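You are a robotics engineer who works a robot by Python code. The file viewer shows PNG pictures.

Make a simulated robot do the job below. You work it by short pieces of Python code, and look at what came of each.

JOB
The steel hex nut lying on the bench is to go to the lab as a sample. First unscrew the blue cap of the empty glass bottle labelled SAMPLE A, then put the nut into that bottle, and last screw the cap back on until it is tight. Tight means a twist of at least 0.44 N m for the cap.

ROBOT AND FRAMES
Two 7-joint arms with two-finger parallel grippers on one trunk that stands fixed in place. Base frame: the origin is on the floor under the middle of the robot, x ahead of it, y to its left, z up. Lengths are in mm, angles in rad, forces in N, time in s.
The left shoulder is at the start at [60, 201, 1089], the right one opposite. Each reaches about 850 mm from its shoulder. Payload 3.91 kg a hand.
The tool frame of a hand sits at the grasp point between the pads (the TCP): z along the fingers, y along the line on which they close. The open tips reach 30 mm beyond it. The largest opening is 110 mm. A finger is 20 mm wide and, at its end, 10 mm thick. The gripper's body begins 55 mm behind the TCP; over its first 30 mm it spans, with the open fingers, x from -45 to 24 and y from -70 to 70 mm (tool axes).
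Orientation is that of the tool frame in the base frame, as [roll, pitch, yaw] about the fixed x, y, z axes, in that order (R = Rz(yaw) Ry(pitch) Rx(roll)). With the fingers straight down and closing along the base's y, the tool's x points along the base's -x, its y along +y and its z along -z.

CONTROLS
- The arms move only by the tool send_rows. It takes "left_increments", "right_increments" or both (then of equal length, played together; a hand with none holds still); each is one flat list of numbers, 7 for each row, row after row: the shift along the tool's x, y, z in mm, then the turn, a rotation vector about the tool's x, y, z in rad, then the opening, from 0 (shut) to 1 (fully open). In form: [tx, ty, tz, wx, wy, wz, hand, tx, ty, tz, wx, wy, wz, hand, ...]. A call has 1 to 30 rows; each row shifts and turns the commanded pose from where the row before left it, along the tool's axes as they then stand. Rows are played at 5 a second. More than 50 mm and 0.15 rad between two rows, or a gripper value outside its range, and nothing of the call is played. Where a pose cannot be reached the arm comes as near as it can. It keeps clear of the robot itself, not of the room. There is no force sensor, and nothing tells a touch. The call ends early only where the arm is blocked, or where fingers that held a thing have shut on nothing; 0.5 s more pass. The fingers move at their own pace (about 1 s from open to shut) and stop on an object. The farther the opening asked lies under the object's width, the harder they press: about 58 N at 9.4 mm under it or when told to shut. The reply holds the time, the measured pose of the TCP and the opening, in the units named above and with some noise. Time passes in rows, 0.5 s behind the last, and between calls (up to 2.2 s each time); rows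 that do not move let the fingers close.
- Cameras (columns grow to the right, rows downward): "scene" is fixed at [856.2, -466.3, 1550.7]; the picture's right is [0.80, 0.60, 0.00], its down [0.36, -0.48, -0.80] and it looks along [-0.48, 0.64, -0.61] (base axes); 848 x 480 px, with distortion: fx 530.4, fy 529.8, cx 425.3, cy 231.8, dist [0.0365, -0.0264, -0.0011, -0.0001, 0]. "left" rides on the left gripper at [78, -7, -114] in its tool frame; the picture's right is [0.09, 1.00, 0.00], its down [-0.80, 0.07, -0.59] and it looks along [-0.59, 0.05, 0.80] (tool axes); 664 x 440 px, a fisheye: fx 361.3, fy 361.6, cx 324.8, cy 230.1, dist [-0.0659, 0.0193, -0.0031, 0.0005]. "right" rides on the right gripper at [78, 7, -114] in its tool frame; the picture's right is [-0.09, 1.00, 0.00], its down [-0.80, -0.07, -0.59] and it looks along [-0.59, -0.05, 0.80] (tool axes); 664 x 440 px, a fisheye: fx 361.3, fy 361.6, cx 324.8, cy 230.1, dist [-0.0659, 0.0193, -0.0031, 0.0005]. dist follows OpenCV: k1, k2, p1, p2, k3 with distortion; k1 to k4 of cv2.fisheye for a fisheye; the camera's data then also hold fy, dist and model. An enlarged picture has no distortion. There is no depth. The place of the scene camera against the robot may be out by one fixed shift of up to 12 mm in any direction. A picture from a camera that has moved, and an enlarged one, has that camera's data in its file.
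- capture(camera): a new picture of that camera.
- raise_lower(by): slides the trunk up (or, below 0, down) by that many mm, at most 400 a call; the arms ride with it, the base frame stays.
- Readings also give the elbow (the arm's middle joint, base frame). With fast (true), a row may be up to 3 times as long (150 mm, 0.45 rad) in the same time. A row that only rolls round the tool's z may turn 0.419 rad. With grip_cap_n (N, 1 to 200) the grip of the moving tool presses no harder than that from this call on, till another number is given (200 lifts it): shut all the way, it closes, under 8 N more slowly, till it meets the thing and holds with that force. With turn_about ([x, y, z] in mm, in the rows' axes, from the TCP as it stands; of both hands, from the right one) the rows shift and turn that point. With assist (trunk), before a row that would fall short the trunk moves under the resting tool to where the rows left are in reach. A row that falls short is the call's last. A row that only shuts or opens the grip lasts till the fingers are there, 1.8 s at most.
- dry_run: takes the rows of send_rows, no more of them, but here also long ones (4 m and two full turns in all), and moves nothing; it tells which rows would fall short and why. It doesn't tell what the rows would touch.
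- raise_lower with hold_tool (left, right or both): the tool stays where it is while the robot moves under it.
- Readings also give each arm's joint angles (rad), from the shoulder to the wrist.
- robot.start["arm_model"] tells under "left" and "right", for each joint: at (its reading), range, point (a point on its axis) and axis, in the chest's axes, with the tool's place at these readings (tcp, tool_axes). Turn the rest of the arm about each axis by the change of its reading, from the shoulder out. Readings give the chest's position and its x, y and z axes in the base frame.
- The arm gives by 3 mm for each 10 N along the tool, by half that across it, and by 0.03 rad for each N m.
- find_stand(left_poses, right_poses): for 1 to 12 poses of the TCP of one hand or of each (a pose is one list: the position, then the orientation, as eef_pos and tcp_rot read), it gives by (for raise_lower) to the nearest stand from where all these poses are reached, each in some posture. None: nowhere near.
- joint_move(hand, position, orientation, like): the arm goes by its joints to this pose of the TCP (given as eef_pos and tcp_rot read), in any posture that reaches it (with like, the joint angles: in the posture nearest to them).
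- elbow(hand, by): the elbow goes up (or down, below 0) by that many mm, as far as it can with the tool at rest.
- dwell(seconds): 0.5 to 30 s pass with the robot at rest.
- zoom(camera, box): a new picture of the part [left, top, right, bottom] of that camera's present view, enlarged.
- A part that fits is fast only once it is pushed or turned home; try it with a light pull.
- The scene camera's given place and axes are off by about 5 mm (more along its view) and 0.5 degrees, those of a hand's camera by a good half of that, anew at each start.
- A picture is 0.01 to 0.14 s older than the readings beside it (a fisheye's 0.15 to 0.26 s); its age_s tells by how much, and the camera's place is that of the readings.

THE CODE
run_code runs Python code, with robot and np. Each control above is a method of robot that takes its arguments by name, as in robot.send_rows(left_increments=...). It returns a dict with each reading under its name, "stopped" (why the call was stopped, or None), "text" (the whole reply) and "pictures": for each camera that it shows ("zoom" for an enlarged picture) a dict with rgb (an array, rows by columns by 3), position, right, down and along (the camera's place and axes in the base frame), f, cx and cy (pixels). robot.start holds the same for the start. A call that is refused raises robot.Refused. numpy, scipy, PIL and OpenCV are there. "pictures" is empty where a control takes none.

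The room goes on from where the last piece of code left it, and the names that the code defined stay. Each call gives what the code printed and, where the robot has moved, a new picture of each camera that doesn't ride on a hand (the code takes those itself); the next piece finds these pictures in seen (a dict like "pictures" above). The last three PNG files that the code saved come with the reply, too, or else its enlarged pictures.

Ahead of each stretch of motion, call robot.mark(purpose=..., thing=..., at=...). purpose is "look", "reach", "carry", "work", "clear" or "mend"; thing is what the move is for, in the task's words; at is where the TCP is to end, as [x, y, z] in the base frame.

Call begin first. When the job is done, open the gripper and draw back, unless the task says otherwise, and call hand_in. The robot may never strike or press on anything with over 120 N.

Request:
begin()

```text
The code runs in /workdir/runs/start0.
clock: 0.0
left_eef_pos: [331.8, 180.0, 1296.5]
left_tcp_rot: [-3.14, 0.0, -3.141]
left_opening: 110.0
left_joint angles: [-0.469, 0.016, 0.072, 1.422, -0.314, 1.874, 0.471]
left_elbow: [65.9, 314.8, 1406.3]
right_eef_pos: [429.5, -120.8, 1226.5]
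right_tcp_rot: [3.141, -0.004, -3.14]
right_opening: 109.9
right_joint angles: [-0.567, 0.316, -0.113, 1.344, -0.278, 1.641, 0.461]
right_elbow: [148.7, -258.5, 1410.6]
trunk travel left (down, up): [-533.0, 57.0]
chest position: [1.8, -0.1, 1088.2]
chest axes: [[1.0, -0.0002, -0.0013], [0.0002, 1.0, -0.0002], [0.0013, 0.0002, 1.0]]
at 0 s; pictures: scene
```

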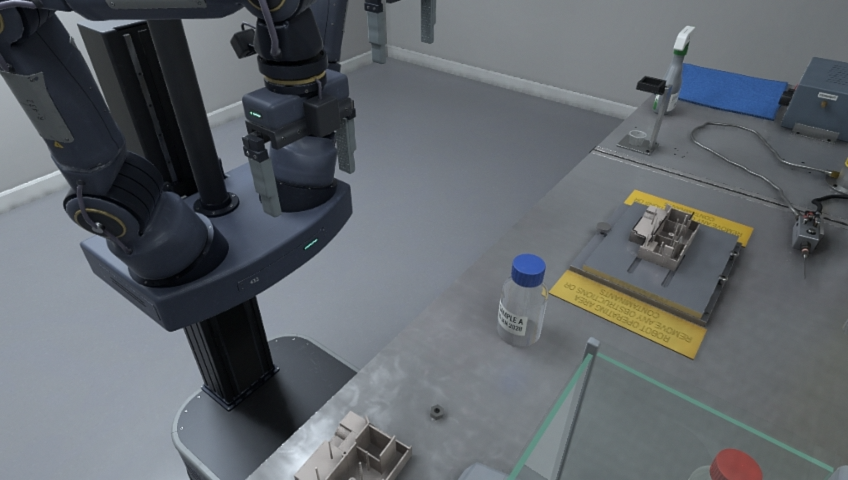

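```python
from PIL import Image
import json
print({k:v for k,v in robot.start.items() if k!='pictures'})
p=robot.start['pictures']['scene']
print({k:v for k,v in p.items() if k!='rgb'})
def save(p,name):
    Image.fromarray(p['rgb']).save(name)
L=robot.capture(camera='left'); R=robot.capture(camera='right')
L0=L['pictures']['left']; R0=R['pictures']['right']
print({k:v for k,v in L0.items() if k!='rgb'})
save(L0,'L0.png'); save(R0,'R0.png')
Z=robot.zoom(camera='scene',box=[400,230,620,440])
Z0=Z['pictures']['zoom']
print({k:v for k,v in Z0.items() if k!='rgb'})
save(Z0,'Z0.png')
```

```text
{'stopped': None, 'text': 'clock: 0.0\nleft_eef_pos: [331.8, 180.0, 1296.5]\nleft_tcp_rot: [-3.14, 0.0, -3.141]\nleft_opening: 110.0\nleft_joint angles: [-0.469, 0.016, 0.072, 1.422, -0.314, 1.874, 0.471]\nleft_elbow: [65.9, 314.8, 1406.3]\nright_eef_pos: [429.5, -120.8, 1226.5]\nright_tcp_rot: [3.141, -0.004, -3.14]\nright_opening: 109.9\nright_joint angles: [-0.567, 0.316, -0.113, 1.344, -0.278, 1.641, 0.461]\nright_elbow: [148.7, -258.5, 1410.6]\ntrunk travel left (down, up): [-533.0, 57.0]\nchest position: [1.8, -0.1, 1088.2]\nchest axes: [[1.0, -0.0002, -0.0013], [0.0002, 1.0, -0.0002], [0.0013, 0.0002, 1.0]]', 'clock': 0.0, 'left_eef_pos': [331.8, 180.0, 1296.5], 'left_tcp_rot': [-3.14, 0.0, -3.141], 'left_opening': 110.0, 'left_joint angles': [-0.469, 0.016, 0.072, 1.422, -0.314, 1.874, 0.471], 'left_elbow': [65.9, 314.8, 1406.3], 'right_eef_pos': [429.5, -120.8, 1226.5], 'right_tcp_rot': [3.141, -0.004, -3.14], 'right_opening': 109.9, 'right_joint angles': [-0.567, 0.316, -0.113, 1.344, -0.278, 1.641, 0.461], 'right_elbow': [148.7, -258.5, 1410.6], 'trunk travel left (down, up)': [-533.0, 57.0], 'chest position': [1.8, -0.1, 1088.2], 'chest axes': [[1.0, -0.0002, -0.0013], [0.0002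, 1.0, -0.0002], [0.0013, 0.0002, 1.0]], 'arm_model': {'left': {'at': [-0.46932, 0.01588, 0.07103, 1.42297, -0.31468, 1.87361, 0.47159], 'range': [[-2.25147, 2.25147], [-1.46608, 2.05949], [-2.56563, 2.56563], [0.03491, 2.6529], [-2.86234, 2.86234], [-2.00713, 2.00713], [-3.00197, 3.00197]], 'point': [[58.8, 146.0, -150.9], [58.6, 201.2, 0.3], [59.9, 235.3, 95.8], [62.9, 314.7, 318.7], [147.8, 271.4, 348.6], [328.1, 179.4, 412.1], [328.2, 179.4, 342.1]], 'axis': [[-0.0012, 0.3427, 0.9395], [0.4527, 0.8379, -0.3051], [-0.0129, -0.336, -0.9418], [0.5149, 0.8052, -0.2943], [-0.8497, 0.4339, -0.2996], [0.4544, 0.8908, 0.0012], [-0.0017, -0.0004, 1.0]], 'slides': [False, False, False, False, False, False, False], 'tcp': [328.4, 179.5, 207.1], 'tool_axes': [[-1.0, 0.0001, -0.0017], [0.0001, 1.0, 0.0004], [0.0017, 0.0004, -1.0]]}, 'right': {'at': [-0.5681, 0.31556, -0.11362, 1.34373, -0.27821, 1.64009, 0.45989], 'range': [[-2.25147, 2.25147], [-1.46608, 2.05949], [-2.56563, 2.56563], [0.03491, 2.6529], [-2.86234, 2.86234], [-2.00713, 2.00713], [-3.00197, 3.00197]], 'point': [[58.8, -146.4, -150.9], [58.6, -201.6, 0.3], [85.0, -218.8, 96.6], [146.6, -258.8, 321.5], [235.9, -214.7, 328.6], [425.5, -120.8, 343.6], [425.6, -120.7, 273.6]], 'axis': [[0.0012, 0.3431, -0.9393], [-0.5384, 0.7918, 0.2885], [0.2604, -0.1693, 0.9506], [-0.444, 0.8532, 0.2736], [0.894, 0.4425, 0.0707], [-0.4436, 0.8962, -0.0003], [0.0014, 0.0004, -1.0]], 'slides': [False, False, False, False, False, False, False], 'tcp': [425.8, -120.7, 138.6], 'tool_axes': [[-1.0, 0.0003, -0.0014], [0.0003, 1.0, 0.0004], [0.0014, 0.0004, -1.0]]}}}
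{'position': array([ 856.2, -466.3, 1550.7]), 'right': array([0.7989, 0.6015, 0.    ]), 'down': array([ 0.3642, -0.4837, -0.7959]), 'along': array([-0.4787,  0.6358, -0.6055]), 'f': 530.4, 'cx': 425.3, 'cy': 231.8, 'fy': 529.8, 'dist': array([ 0.0365, -0.0264, -0.0011, -0.0001,  0.    ]), 'model': 'radial', 'age_s': 0.123}
{'position': array([ 252.3,  174.3, 1410.2]), 'right': array([-0.0877,  0.9961,  0.0011]), 'down': array([0.802 , 0.0699, 0.5932]), 'along': array([ 0.5909,  0.0529, -0.805 ]), 'f': 361.3, 'cx': 324.8, 'cy': 230.1, 'fy': 361.6, 'dist': array([-0.0659,  0.0193, -0.0031,  0.0005]), 'model': 'fisheye', 'age_s': 0.243}
{'position': array([ 856.2, -466.3, 1550.7]), 'right': array([0.7989, 0.6015, 0.    ]), 'down': array([ 0.3642, -0.4837, -0.7959]), 'along': array([-0.4787,  0.6358, -0.6055]), 'f': 1219.9, 'cx': 230.0, 'cy': 4.1, 'age_s': 0.123}
at 0 s; pictures: L0.png, R0.png, Z0.png
```

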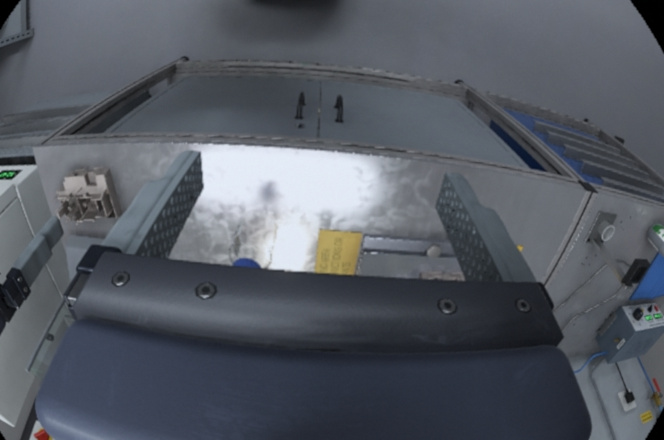

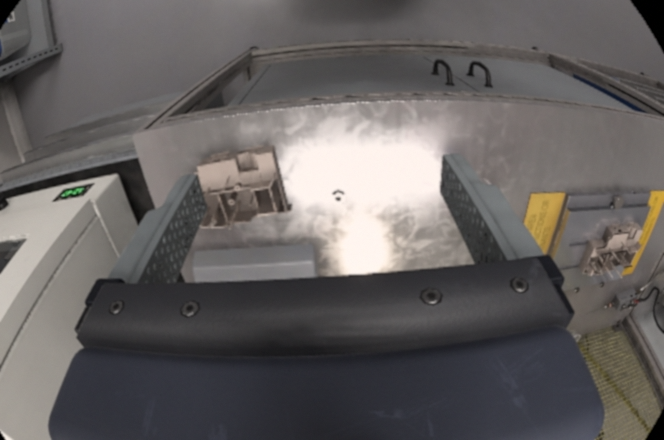

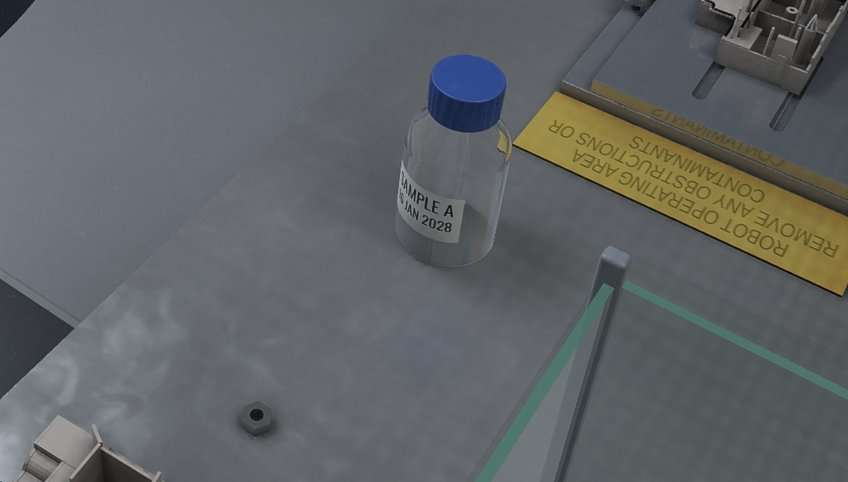

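```python
import cv2
from scipy.spatial.transform import Rotation as Rot
def ray(p,u,v):
    fx=p['f']; fy=p.get('fy',fx)
    K=np.array([[fx,0,p['cx']],[0,fy,p['cy']],[0,0,1.]])
    pt=np.array([[[u,v]]],float)
    if 'dist' in p and p.get('model')=='fisheye':
        x,y=cv2.fisheye.undistortPoints(pt,K,np.array(p['dist'],float))[0,0]
    elif 'dist' in p:
        x,y=cv2.undistortPoints(pt,K,np.array(p['dist'],float))[0,0]
    else:
        x,y=(u-p['cx'])/fx,(v-p['cy'])/fy
    d=x*np.array(p['right'])+y*np.array(p['down'])+np.array(p['along'])
    return np.array(p['position'],float),d/np.linalg.norm(d)
def proj(p,X):
    X=np.atleast_2d(np.array(X,float))-np.array(p['position'])
    c=np.stack([X@np.array(p['right']),X@np.array(p['down']),X@np.array(p['along'])],1)
    fx=p['f']; fy=p.get('fy',fx)
    K=np.array([[fx,0,p['cx']],[0,fy,p['cy']],[0,0,1.]])
    if 'dist' in p and p.get('model')=='fisheye':
        return cv2.fisheye.projectPoints(c[:,None,:],np.zeros(3),np.zeros(3),K,np.array(p['dist'],float))[0][:,0]
    return cv2.projectPoints(c,np.zeros(3),np.zeros(3),K,np.array(p['dist'],float) if 'dist' in p else None)[0][:,0]
def onz(p,u,v,z):
    o,d=ray(p,u,v); return o+d*(z-o[2])/d[2]
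def tri(*rs):
    A=np.zeros((3,3));b=np.zeros(3)
    for o,d in rs:
        M=np.eye(3)-np.outer(d,d);A+=M;b+=M@o
    X=np.linalg.solve(A,b)
    return X,[np.linalg.norm(np.cross(X-o,d)) for o,d in rs]
def zoom(cam,box,name=None):
    z=robot.zoom(camera=cam,box=box)['pictures']['zoom']
    if name: save(z,name)
    return z
S0=robot.start['pictures']['scene']
print(tri(ray(Z0,257,415),ray(R0,338,195)))
Zn=zoom('right',[300,165,380,225],'Zn.png')
Zsn=zoom('scene',[400,385,480,440],'Zsn.png')
Zb=zoom('scene',[465,245,590,355],'Zb.png')
for z in (Zn,Zsn,Zb): print(z['rgb'].shape,z['f'],z['cx'],z['cy'])
```

```text
(array([ 607.96812866, -115.32370077,  913.38596857]), [np.float64(3.7639399158261084), np.float64(3.763939915826161)])
(664, 664, 3) 2477.0 224.5 577.5
(482, 848, 3) 4679.7 294.5 -1350.5
(482, 848, 3) 2324.0 -22.5 -58.2
at 0 s; pictures: Zn.png, Zsn.png, Zb.png
```

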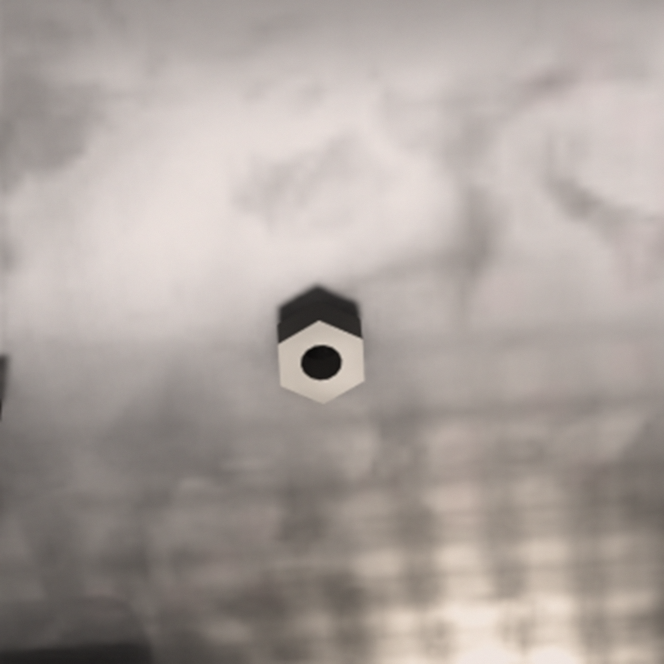

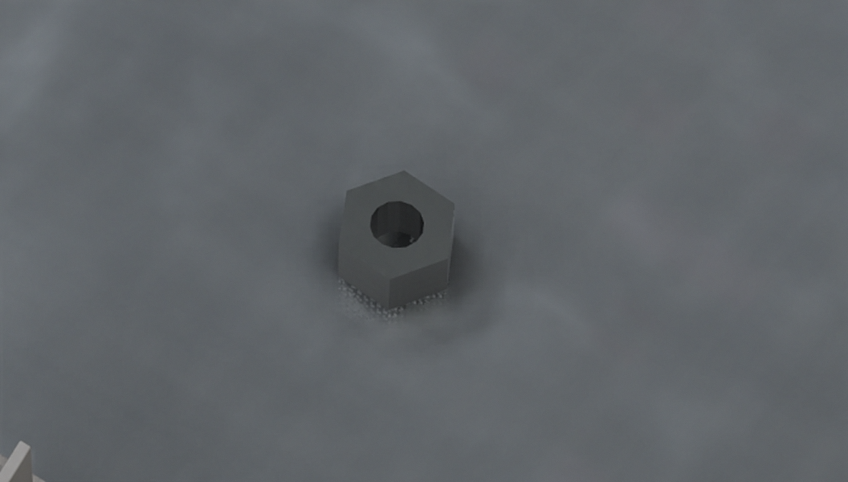

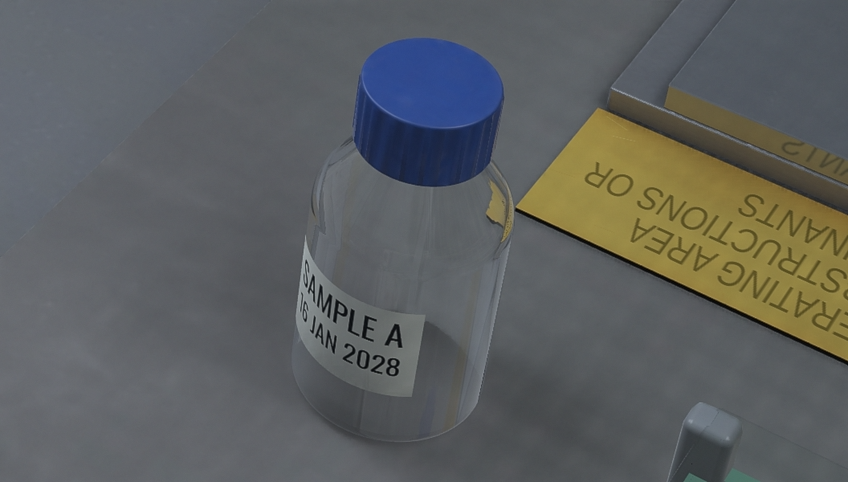

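```python
print('nut',tri(ray(Zsn,397,224),ray(Zn,321.5,362)))
Zl=zoom('left',[200,200,380,300],'Zl.png')
Zs2=zoom('scene',[440,320,848,480],'Zs2.png')
Zr2=zoom('right',[480,160,664,300],'Zr2.png')
```

```text
nut (array([ 610.12849168, -115.96262349,  918.00413963]), [np.float64(1.9537334685263368), np.float64(1.9537334685263006)])
at 0 s; pictures: Zl.png, Zs2.png, Zr2.png
```

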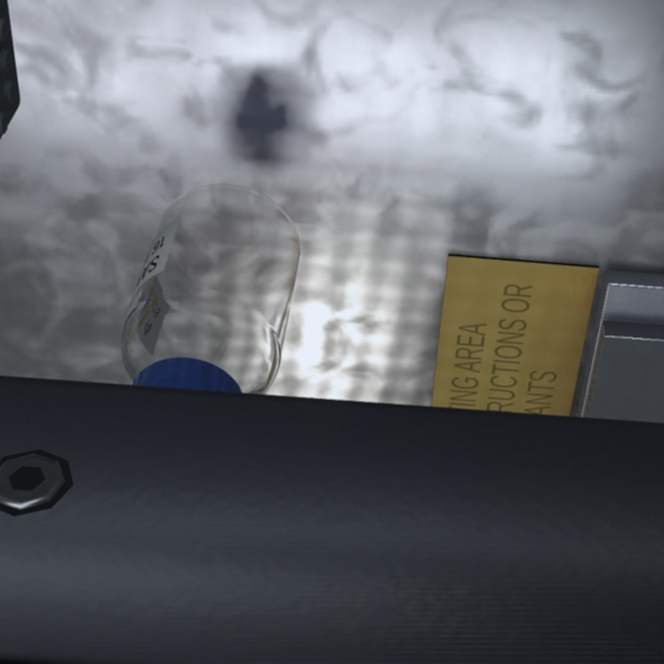

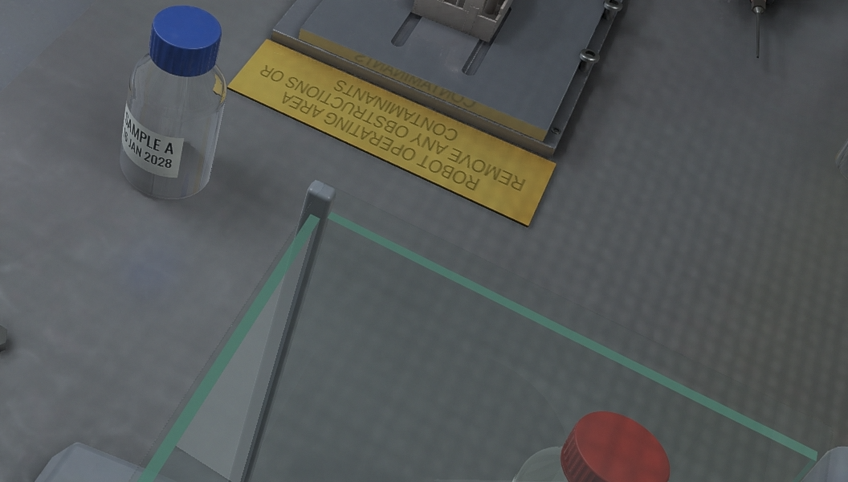

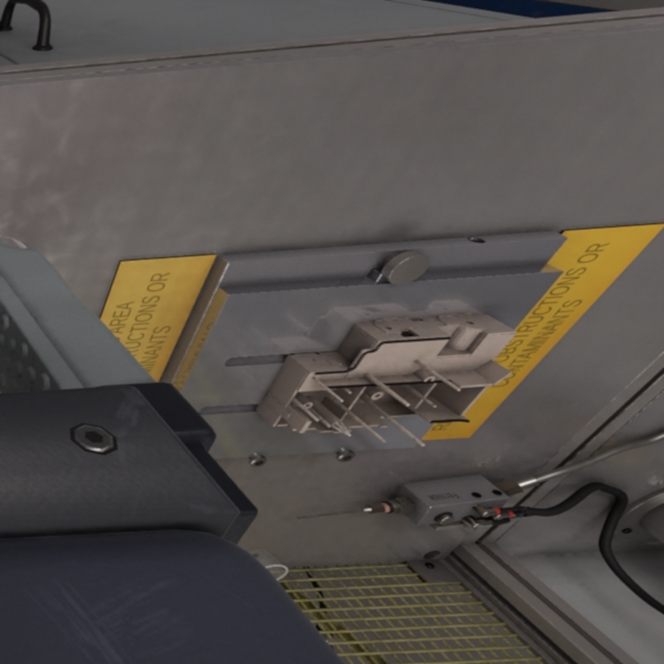

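```python
np.set_printoptions(precision=3,suppress=True,linewidth=160)
r1,r2,r3=ray(Zb,516.5,208),ray(Zl,448,255),ray(Zr2,119,261)
print(tri(r1,r2,r3)); print(tri(r1,r2)); print(tri(r2,r3)); print(tri(r1,r3))
for z in (900,905,910):
    print(z,'base near scene',onz(Zb,385,442,z),'left near',onz(Zl,235,183,z))
    print(' table edge',onz(S0,357,374,z),onz(S0,593,148,z),onz(S0,250,476,z))
# nut vertices
for uv in [(404,171),(455,204),(449,258),(389,279),(339,245),(346,191)]:
    print(onz(Zsn,*uv,915))
for uv in [(319,320),(362,339),(365,381),(324,404),(280,386),(278,344)]:
    print(onz(Zn,*uv,915))
```

```text
(array([624.909, 196.297, 905.411]), [np.float64(3.1119053973746924), np.float64(2.9415671761533986), np.float64(5.011434399670096)])
(array([622.921, 199.024, 905.958]), [np.float64(0.8086093299880092), np.float64(0.8086093299878172)])
(array([633.06 , 199.268, 893.166]), [np.float64(1.2275264299313644), np.float64(1.2275264299312647)])
(array([625.065, 190.794, 910.956]), [np.float64(2.859140990142087), np.float64(2.859140990142105)])
900 base near scene [638.215  67.427 900.   ] left near [592.643  93.445 900.   ]
 table edge [ 471.692 -125.336  900.   ] [470.73  754.788 900.   ] [ 471.066 -320.53   900.   ]
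905 base near scene [639.89   63.326 905.   ] left near [589.307  94.237 905.   ]
 table edge [ 474.647 -127.956  905.   ] [473.692 745.405 905.   ] [ 474.025 -321.65   905.   ]
910 base near scene [641.565  59.225 910.   ] left near [585.972  95.03  910.   ]
 table edge [ 477.601 -130.576  910.   ] [476.654 736.022 910.   ] [ 476.984 -322.77   910.   ]
[ 604.945 -103.968  915.   ]
[ 614.806 -104.008  915.   ]
[ 619.626 -112.387  915.   ]
[ 614.383 -120.937  915.   ]
[ 604.682 -120.771  915.   ]
[ 599.816 -112.365  915.   ]
[ 600.967 -117.474  915.   ]
[ 606.086 -109.227  915.   ]
[ 615.95 -109.17  915.  ]
[ 620.682 -117.757  915.   ]
[ 615.61  -126.328  915.   ]
[ 605.754 -125.986  915.   ]
at 0 s; pictures: none, as the robot has not moved
```

```python
from scipy.optimize import least_squares
def fitcirc(P):
    P=np.array(P)[:,:2]
    r=least_squares(lambda x:np.hypot(P[:,0]-x[0],P[:,1]-x[1])-x[2],[*P.mean(0),20])
    return r.x,np.abs(r.fun).max()
def circ(c,r,z,n=90):
    t=np.linspace(0,2*np.pi,n); return np.stack([c[0]+r*np.cos(t),c[1]+r*np.sin(t),np.full(n,z)],1)
def draw(p,curves,name,sc=1):
    im=p['rgb'].copy()
    if sc!=1: im=cv2.resize(im,None,fx=sc,fy=sc,interpolation=cv2.INTER_CUBIC)
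    for C in curves:
        q=(proj(p,C)+0.5)*sc-0.5
        cv2.polylines(im,[np.round(q*16).astype(np.int32)],False,(255,60,60),1,cv2.LINE_AA,4)
    Image.fromarray(im).save(name)
zt=906
basepts=[(293,376),(303,398),(325,421),(352,435),(385,442),(420,440),(450,430),(470,414),(479,398)]
bc=fitcirc([onz(Zb,*uv,zt+1) for uv in basepts]);print(bc)
top=[(361,78),(375,52),(400,40),(425,38),(460,44),(490,63),(503,90),(495,111),(470,125),(440,128),(400,121),(372,102)]
for z in range(1020,1060,5):
    print(z,fitcirc([onz(Zb,*uv,z) for uv in top]))
```

```text
(array([623.834,  92.043,  34.747]), np.float64(0.4719819485364809))
1020 (array([612.214, 121.711,  24.425]), np.float64(0.5146733020905145))
1025 (array([614.512, 116.171,  24.195]), np.float64(0.5098242981427425))
1030 (array([616.811, 110.631,  23.965]), np.float64(0.5049752939148853))
1035 (array([619.11 , 105.092,  23.734]), np.float64(0.5001262898434717))
1040 (array([621.408,  99.552,  23.504]), np.float64(0.49527728556334694))
1045 (array([623.707,  94.012,  23.274]), np.float64(0.4904282813756886))
1050 (array([626.006,  88.472,  23.044]), np.float64(0.4855792774466394))
1055 (array([628.305,  82.932,  22.814]), np.float64(0.4807302732019103))
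at 0 s; pictures: none, as the robot has not moved
```

```python
c=[624,92.5]
curves=[circ(c,35,907),circ(c,35,960),circ(c,35,995),circ(c,23.5,1021),circ(c,23.5,1046)]
draw(Zb,curves,'a.png',1.5); draw(Zl,curves,'b.png',1.5)
# glass housing
for z in (1100,1150,1200,1250): print(z,onz(S0,593,343,z),onz(S0,510,478,z),onz(S0,835,468,z))
print(onz(R0,313,243,zt),onz(R0,195,250,zt),onz(R0,290,210,zt),onz(R0,272,147,zt))
print(onz(S0,570,267,zt),onz(S0,707,326,zt),onz(S0,622,203,zt+15),onz(S0,603,226,zt+20))
```

```text
1100 [ 768.068  -43.602 1100.   ] [ 771.19  -231.178 1100.   ] [ 993.917  -51.116 1100.   ]
1150 [ 777.845  -90.495 1150.   ] [ 780.621 -257.262 1150.   ] [ 978.639  -97.176 1150.   ]
1200 [ 787.623 -137.389 1200.   ] [ 790.052 -283.346 1200.   ] [ 963.361 -143.236 1200.   ]
1250 [ 797.4   -184.282 1250.   ] [ 799.483 -309.43  1250.   ] [ 948.083 -189.296 1250.   ]
[ 691.921 -162.528  906.   ] [ 690.58  -358.969  906.   ] [ 628.767 -189.107  906.   ] [ 528.252 -199.304  906.   ]
[623.986 285.221 906.   ] [861.816 283.021 906.   ] [628.492 523.157 921.   ] [630.198 414.683 926.   ]
at 0 s; pictures: a.png, b.png
```

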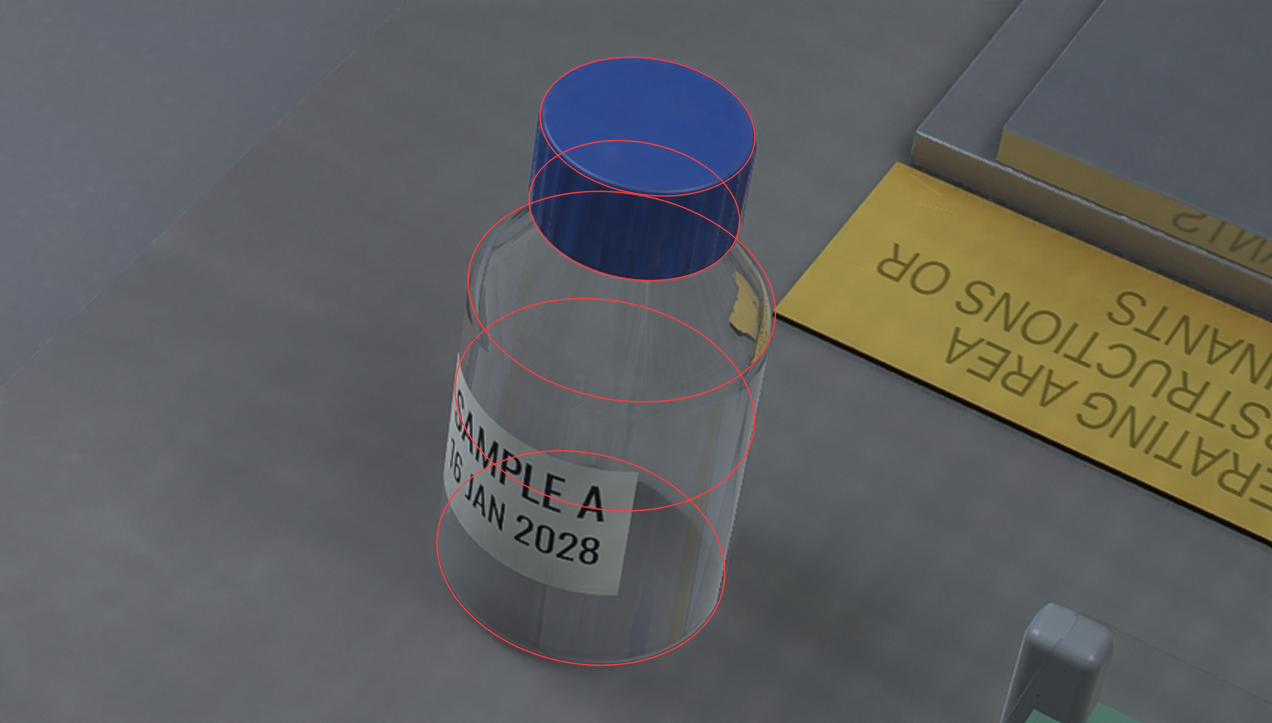

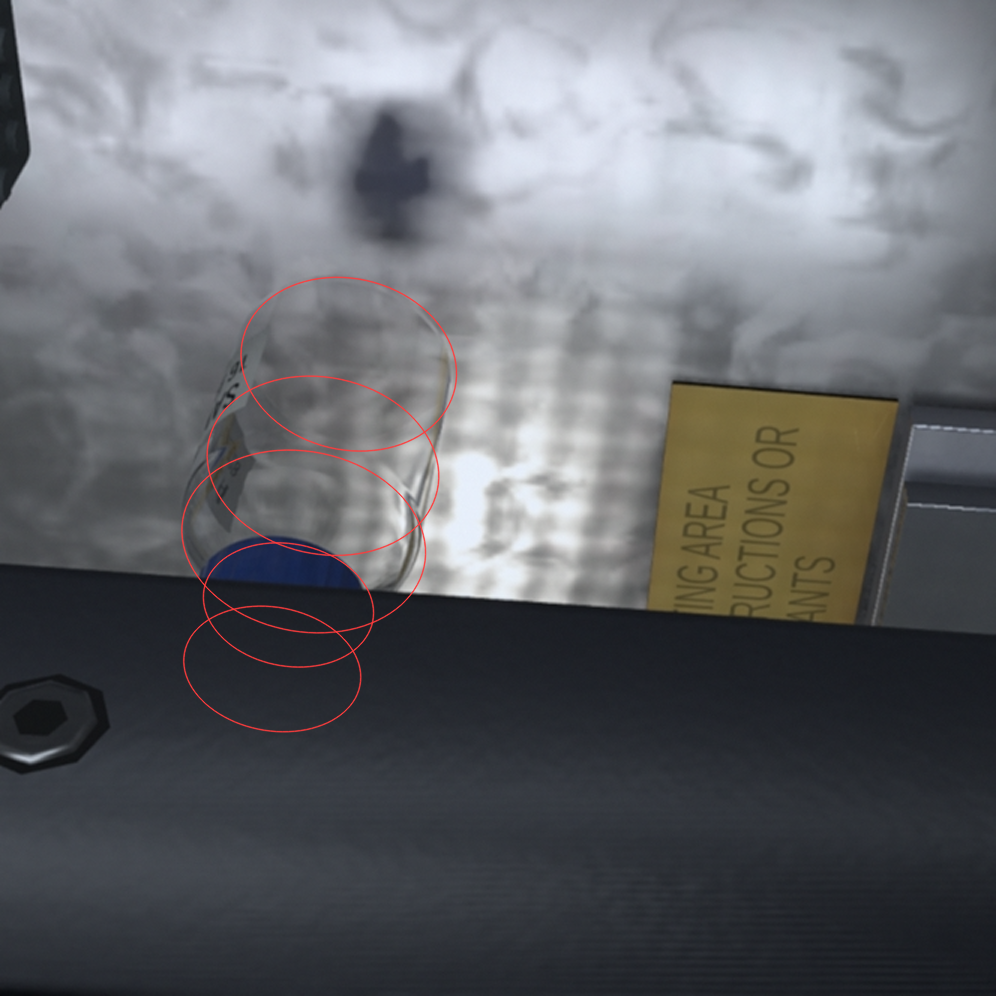

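```python
Zh=zoom('scene',[200,0,400,230],'Zh.png')
AM=robot.start['arm_model']
def fk(hand,q,chest=np.array([1.8,-0.1,1088.2]),CA=np.array(robot.start['chest axes']),allp=False):
    m=AM[hand]; T=np.eye(4); pts=[]
    for i in range(7):
        a=np.array(m['axis'][i]);a/=np.linalg.norm(a);p=np.array(m['point'][i])
        pts.append(T[:3,:3]@p+T[:3,3])
        Ri=Rot.from_rotvec(a*(q[i]-m['at'][i])).as_matrix()
        Ti=np.eye(4);Ti[:3,:3]=Ri;Ti[:3,3]=p-Ri@p;T=T@Ti
    pos=T[:3,:3]@np.array(m['tcp'])+T[:3,3]; Rm=T[:3,:3]@np.array(m['tool_axes']).T
    if allp: return chest+CA.T@pos,CA.T@Rm,np.array([chest+CA.T@x for x in pts])
    return chest+CA.T@pos,CA.T@Rm
def rpy2R(r): return Rot.from_euler('xyz',r).as_matrix()
def R2rpy(R): return Rot.from_matrix(R).as_euler('xyz')
for h in ('left','right'):
    print(fk(h,robot.start[h+'_joint angles'],allp=True))
def Rdown(yaw): return Rot.from_euler('z',yaw).as_matrix()@np.diag([-1.,1,-1])
def Rside(head,tilt,camup=True):
    z=np.array([np.cos(head)*np.cos(tilt),np.sin(head)*np.cos(tilt),-np.sin(tilt)])
    x=np.array([np.cos(head)*np.sin(tilt),np.sin(head)*np.sin(tilt),np.cos(tilt)])*(1 if camup else -1)
    return np.stack([x,np.cross(z,x),z],1)
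def ik(hand,P,Rm,q0,w=0.5):
    m=AM[hand];lo,hi=np.array(m['range']).T
    def f(q):
        p,r=fk(hand,q); return np.r_[p-P,300*Rot.from_matrix(r@Rm.T).as_rotvec(),w*(q-q0)]
    s=least_squares(f,np.clip(q0,lo+1e-3,hi-1e-3),bounds=(lo,hi)); return s.x,np.abs(s.fun[:6]).max()
qL=np.array(robot.start['left_joint angles']);qR=np.array(robot.start['right_joint angles'])
for head in (-20,-40,-60,-80):
    for d in (2.5,-2.5):
        q0=qL.copy();q0[6]=d
        q,e=ik('left',np.array([624,92,958]),Rside(np.radians(head),np.radians(13)),q0)
        print(head,q,round(e,2),fk('left',q,allp=True)[2][3])
for P in ([624,92,1055],[610,-115,938],[560,-30,940]):
    q,e=ik('right',np.array(P),Rdown(0),qR);print(q,e,fk('right',q,allp=True)[2][3])
```

```text
(array([ 330.461,  179.13 , 1295.142]), array([[-1.   ,  0.001,  0.001],
       [ 0.001,  1.   , -0.001],
       [-0.001, -0.001, -1.   ]]), array([[  60.433,  145.858,  937.194],
       [  60.441,  201.088, 1088.384],
       [  61.883,  235.202, 1183.877],
       [  65.214,  314.635, 1406.76 ],
       [ 150.102,  271.307, 1436.655],
       [ 330.376,  179.247, 1500.143],
       [ 330.402,  179.173, 1430.143]]))
(array([ 427.628, -121.009, 1225.956]), array([[-1.   ,  0.002, -0.002],
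       [ 0.002,  1.   , -0.   ],
       [ 0.002, -0.   , -1.   ]]), array([[  60.375, -146.542,  937.253],
       [  60.36 , -201.712, 1088.464],
       [  86.936, -218.899, 1184.718],
       [ 148.947, -258.869, 1409.51 ],
       [ 238.282, -214.806, 1416.401],
       [ 427.956, -120.984, 1430.956],
       [ 427.841, -120.927, 1360.956]]))
-20 [ 0.123  0.945  0.186  1.867 -0.258 -0.875  2.729] 0.0 [ 332.407  300.303 1262.902]
-20 [-0.387  1.005 -0.463  1.867 -0.28  -1.001 -3.002] 0.0 [ 324.742  161.975 1295.489]
-40 [ 0.696  1.15   0.831  1.74  -0.816 -0.316  2.575] 0.0 [ 297.182  434.192 1150.554]
-40 [ 0.113  0.922 -0.003  1.74  -0.966 -0.806 -3.002] 0.0 [ 328.071  299.398 1269.976]
-60 [ 0.839  1.39   1.161  1.501 -0.228  0.377  1.649] 0.0 [ 282.644  454.275 1060.72 ]
-60 [ 0.291  0.985  0.153  1.502 -1.715 -0.829 -2.541] 0.0 [ 330.236  340.887 1236.465]
-80 [0.563 1.228 0.715 1.166 0.411 0.955 1.19 ] 0.0 [ 329.691  399.586 1136.905]
-80 [ 0.162  1.106 -0.086  1.167 -1.96  -1.259 -2.28 ] 0.0 [ 358.722  298.584 1214.028]
[-0.538  1.461 -0.101  0.035 -0.209  1.804  0.484] 5.076223652053272 [ 348.808  -52.703 1182.167]
[-0.233  1.023 -0.107  1.071 -0.281  1.128  0.305] 0.0006508453449214358 [ 341.052 -199.556 1276.609]
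[-0.406  0.998 -0.106  1.229 -0.277  1.055  0.496] 0.0005807223294596042 [ 321.343 -159.21  1298.868]
at 0 s; pictures: Zh.png
```

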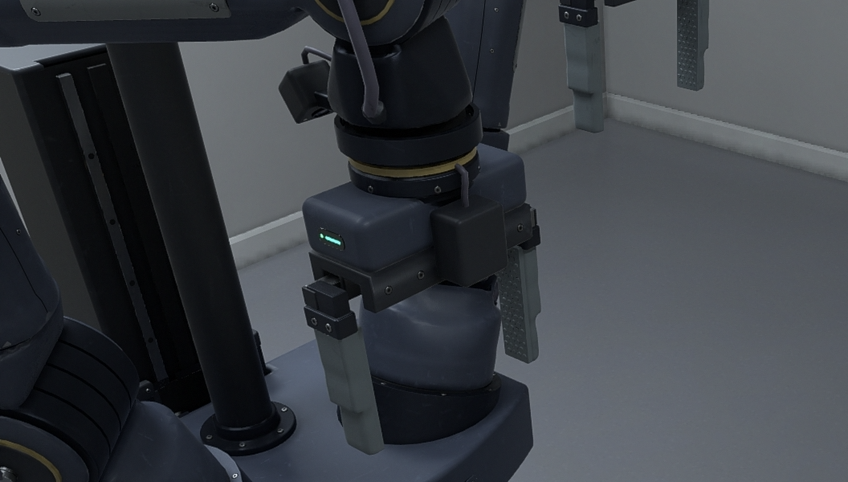

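```python
from scipy.spatial.transform import Slerp
r=robot.capture(camera='scene'); print(r['text']); print([k for k in r])
CMD={h:[np.array(robot.start[h+'_eef_pos']),rpy2R(robot.start[h+'_tcp_rot']),1.0] for h in ('left','right')}
def rows_from(h,poses):
    P,Rm,g=CMD[h]; out=[]
    for (p,r,gg) in poses:
        out+=list(Rm.T@(np.array(p)-P))+list(Rot.from_matrix(Rm.T@r).as_rotvec())+[float(gg)]
        P,Rm=np.array(p,float),r
    return [float(x) for x in out]
def stats(rows):
    a=np.array(rows).reshape(-1,7); return len(a),np.linalg.norm(a[:,:3],axis=1).max().round(1),np.linalg.norm(a[:,3:6],axis=1).max().round(3)
def ease(n,a=0.25):
    t=np.arange(1,n+1)/n; v=1/(1-a)
    return np.where(t<a,v*t*t/(2*a),np.where(t>1-a,1-v*(1-t)**2/(2*a),v*(t-a/2)))
def bez(pts,s):
    pts=[np.array(p,float) for p in pts]
    while len(pts)>1: pts=[a+(b-a)*s for a,b in zip(pts,pts[1:])]
    return pts[0]
def report(r):
    for h in ('left','right'):
        p=np.array(r[h+'_eef_pos']);Rm=rpy2R(r[h+'_tcp_rot'])
        print(h,p,'err',(p-CMD[h][0]).round(1),'roterr',Rot.from_matrix(Rm@CMD[h][1].T).as_rotvec(),'open',r[h+'_opening'],'q',r[h+'_joint angles'],'elb',r[h+'_elbow'])
    print('t',r['clock'],'stopped',r['stopped'],'chest',r.get('chest position'))
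LOG=[]
def go(left=None,right=None,dry=False,quiet=False,**kw):
    a={}
    if left: a['left_increments']=rows_from('left',left)
    if right: a['right_increments']=rows_from('right',right)
    if not quiet: print({k:stats(v) for k,v in a.items()})
    if dry:
        r=robot.dry_run(**a); print(r['text']); return r
    r=robot.send_rows(**a,**kw)
    if left: CMD['left']=[np.array(left[-1][0],float),left[-1][1],left[-1][2]]
    if right: CMD['right']=[np.array(right[-1][0],float),right[-1][1],right[-1][2]]
    LOG.append((r,{h:list(CMD[h]) for h in CMD}))
    if not quiet: report(r)
    if r['stopped']: print(r['text'])
    return r
B=np.array([623.,91.5]); HEAD=np.radians(55); TILT=np.radians(15)
Rg=Rside(HEAD,TILT)
Pg=np.array([*B,957]); Ppre=Pg-100*Rg[:,2]
n=26
pathR=[(bez([CMD['right'][0],[480,-90,1120],Ppre-60*Rg[:,2]+[0,0,10],Ppre],s),Rside(np.pi+(HEAD-np.pi)*s,np.pi/2+(TILT-np.pi/2)*s),1.0) for s in ease(n,0.2)]
q,e=ik('left',np.array([*B,1053]),Rdown(0),qL);print(q,e)
YAW0=-3.05
pathL=[(bez([CMD['left'][0],[540,140,1280],[*B,1125]],s),Rdown(YAW0*s),1.0-0.3*s) for s in ease(n,0.2)]
go(pathL,pathR,dry=True)
for h,path,q in (('left',pathL,qL),('right',pathR,qR)):
    for i,(p,Rm,g) in enumerate(path):
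        q,e=ik(h,p,Rm,q)
        if i%5==0: print(h,i,q,round(e,2),fk(h,q,allp=True)[2][3])
```

```text
taken
['stopped', 'text', 'taken', 'pictures']
[-0.266  0.979  0.033  0.808 -0.365  1.465  0.345] 0.0018033402927812858
{'left_increments': (26, np.float64(19.0), np.float64(0.147)), 'right_increments': (26, np.float64(17.8), np.float64(0.122))}
every row is in reach
left 0 [-0.466  0.025  0.07   1.408 -0.316  1.878  0.452] 0.0 [  68.023  313.298 1407.18 ]
left 5 [-0.408  0.2    0.08   1.254 -0.336  1.842 -0.077] 0.0 [ 122.193  289.542 1408.761]
left 10 [-0.31   0.45   0.167  1.026 -0.396  1.816 -0.835] 0.0 [ 200.372  263.275 1389.763]
left 15 [-0.246  0.684  0.273  0.821 -0.495  1.798 -1.57 ] 0.0 [ 267.447  241.923 1352.498]
left 20 [-0.215  0.9    0.36   0.654 -0.602  1.76  -2.304] 0.0 [ 318.98   219.956 1305.352]
left 25 [-0.206  0.997  0.394  0.591 -0.651  1.729 -2.657] 0.0 [ 338.279  209.387 1280.765]
right 0 [-0.564  0.326 -0.115  1.334 -0.275  1.643  0.465] 0.0 [ 151.814 -257.122 1409.013]
right 5 [-0.493  0.505 -0.173  1.251 -0.105  1.673  0.725] 0.0 [ 204.41  -230.452 1392.782]
right 10 [-0.337  0.69  -0.206  1.217  0.249  1.564  1.054] 0.0 [ 263.496 -224.268 1357.565]
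right 15 [-0.185  0.755 -0.166  1.398  0.656  1.195  1.177] 0.0 [ 287.954 -246.046 1334.281]
right 20 [0.009 0.81  0.066 1.699 1.354 0.692 0.753] 0.0 [ 304.995 -283.791 1306.661]
right 25 [0.017 0.887 0.125 1.816 2.046 0.691 0.17 ] 0.0 [ 322.286 -279.165 1287.436]
at 0 s; pictures: scene
```

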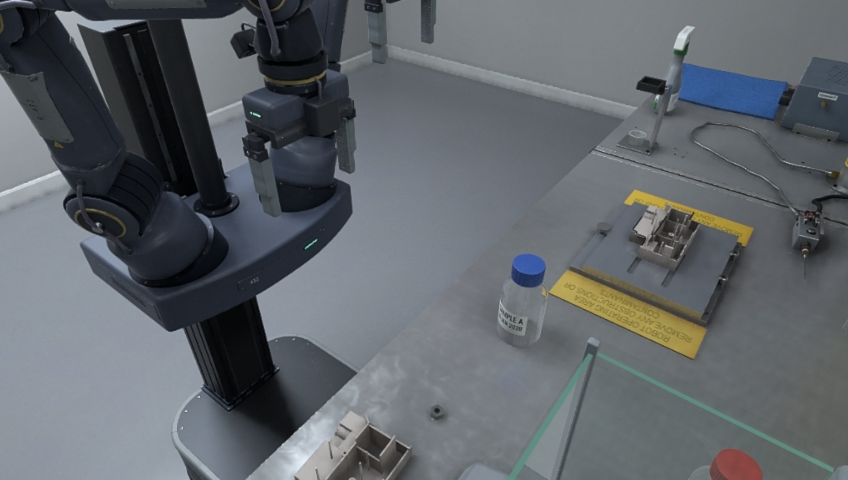

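```python
robot.mark(purpose='reach',thing='glass bottle labelled SAMPLE A and its blue cap',at=[float(x) for x in Ppre])
r=go(pathL,pathR)
L1=robot.capture(camera='left')['pictures']['left'];R1=robot.capture(camera='right')['pictures']['right']
c=B
curves=[circ(c,35,907),circ(c,35,995),circ(c,23.5,1021),circ(c,23.5,1046)]
draw(L1,curves,'a.png',2);draw(R1,curves,'b.png',2)
```

```text
{'left_increments': (26, np.float64(19.0), np.float64(0.147)), 'right_increments': (26, np.float64(17.8), np.float64(0.122))}
left [ 622.8   91.7 1124.2] err [-0.2  0.2 -0.8] roterr [-0.001  0.001  0.002] open 76.7 q [-0.202, 0.974, 0.386, 0.637, -0.635, 1.707, -2.642] elb [335.8, 214.4, 1286.0]
right [566.3  11.4 983.7] err [-1.3 -1.   0.8] roterr [-0.001 -0.003 -0.002] open 109.9 q [0.093, 0.89, 0.225, 1.831, 2.059, 0.639, 0.099] elb [321.4, -294.0, 1279.9]
t 6.4 stopped None chest [3.1, -0.2, 1088.3]
at 6 s; pictures: scene, a.png, b.png
```

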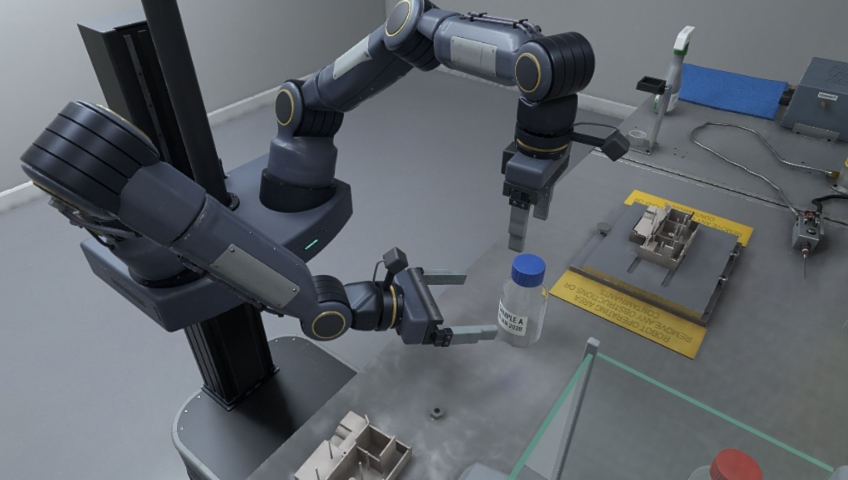

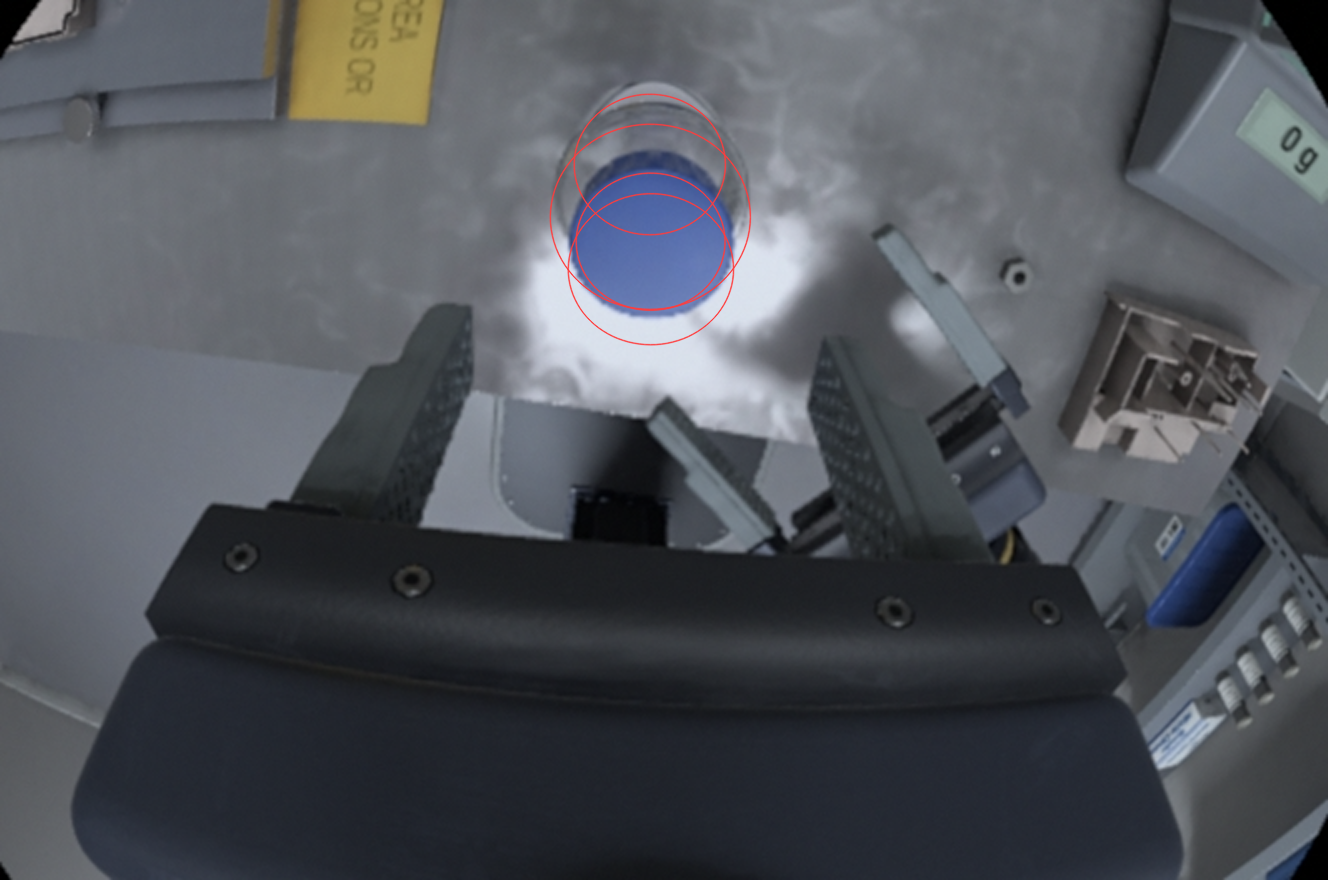

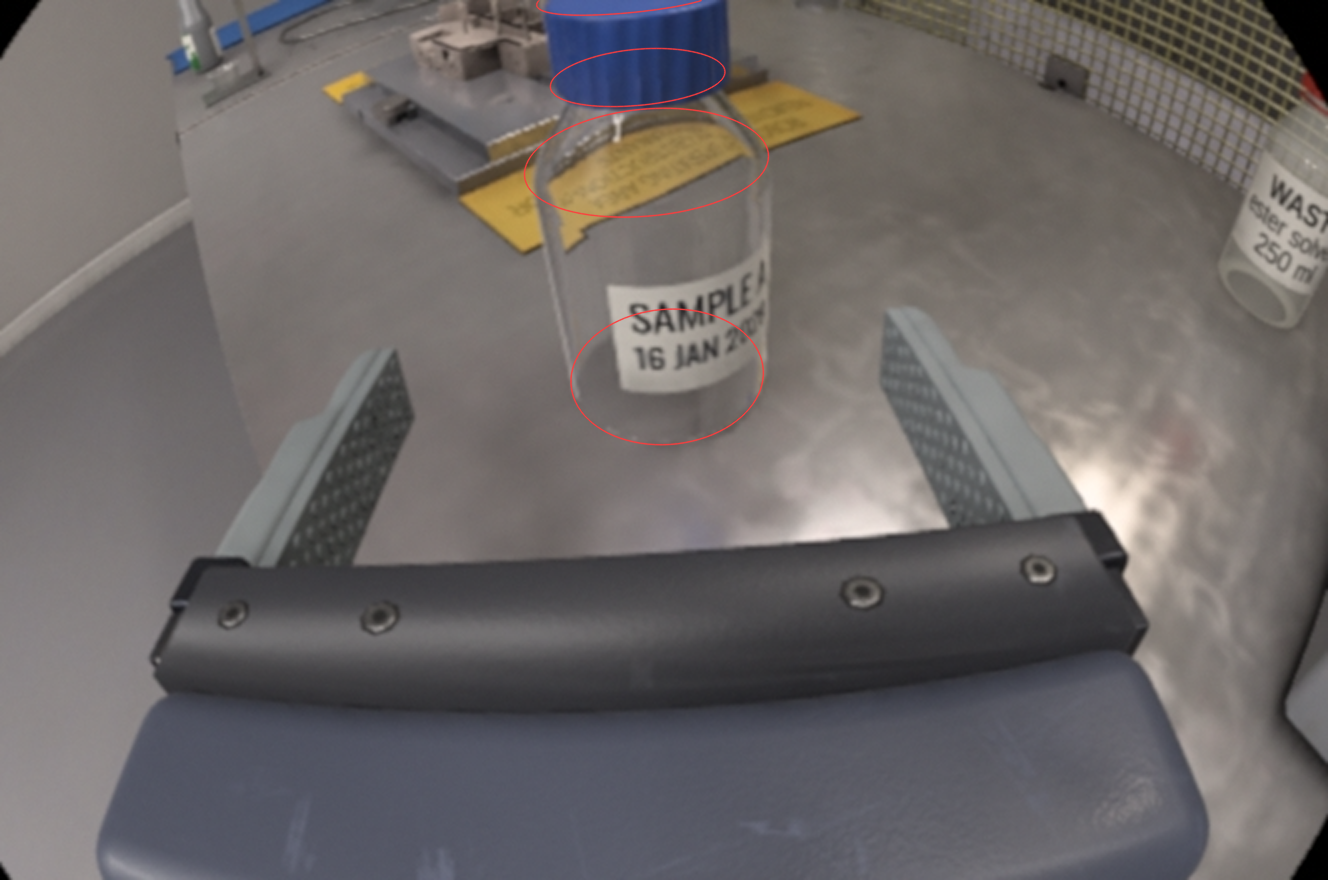

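```python
L1a=zoom('left',[190,30,450,230],'L1a.png')
L1b=zoom('left',[410,90,550,190],'L1b.png')
R1a=zoom('right',[160,0,490,240],'R1a.png')
for z in (L1a,L1b,R1a): print(z['rgb'].shape,z['f'],z['cx'],z['cy'],z['position'],z['along'])
print(L1['position'],R1['position'])
r_1=r
```

```text
(664, 664, 3) 756.0 345.7 588.5 [ 696.9  105.9 1237.8] [-0.584 -0.111 -0.804]
(664, 664, 3) 1182.3 -287.0 694.8 [ 696.9  105.9 1237.8] [-0.584 -0.111 -0.804]
(664, 664, 3) 539.6 331.4 555.3 [ 519.   -64.9 1089.6] [ 0.319  0.539 -0.779]
[ 696.9  105.9 1237.8] [ 519.   -64.9 1089.6]
at 6 s; pictures: L1a.png, L1b.png, R1a.png
```

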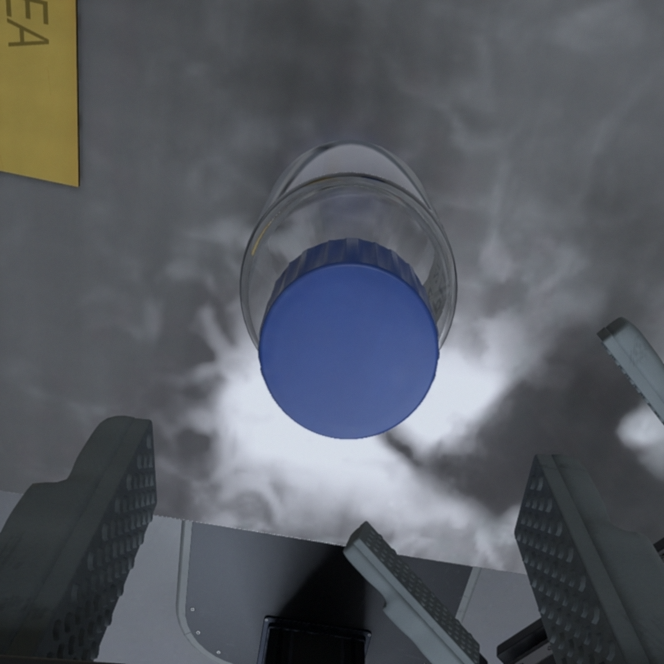

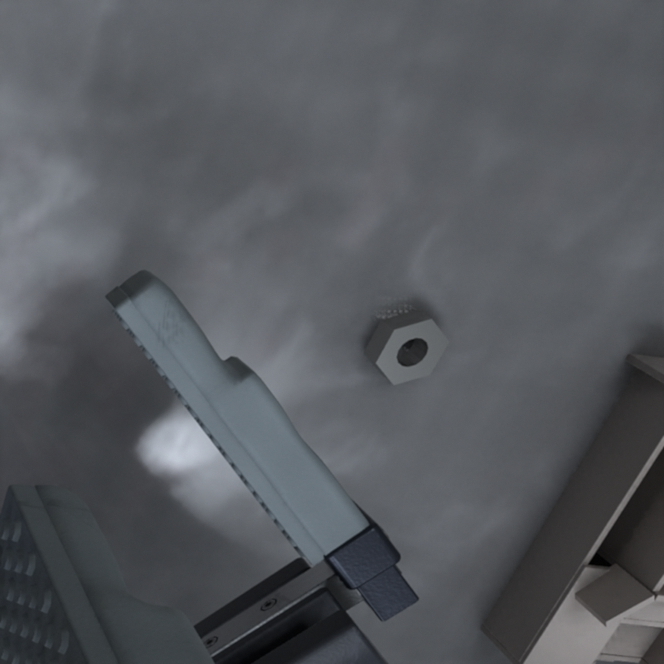

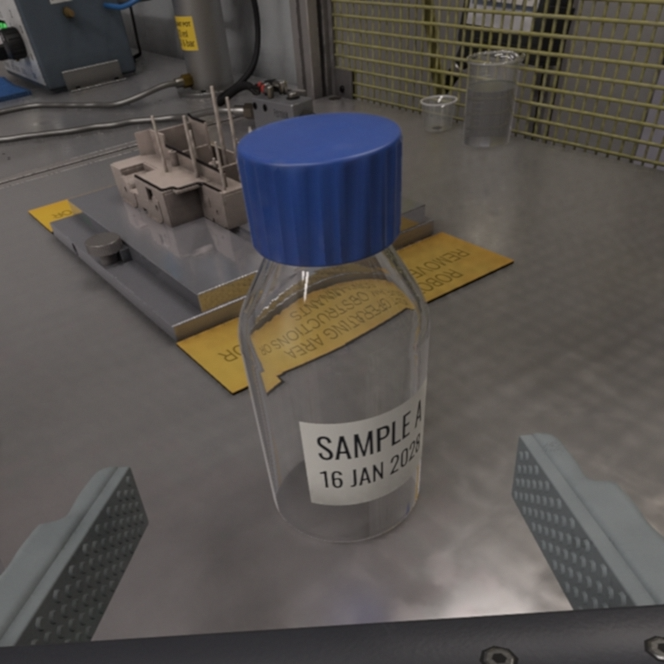

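```python
S1a=zoom('scene',[460,180,600,290],'S1a.png')
S1b=zoom('scene',[400,260,560,355],'S1b.png')
L1c=zoom('left',[290,180,450,290],'L1c.png')
```

```text
at 6 s; pictures: S1a.png, S1b.png, L1c.png
```

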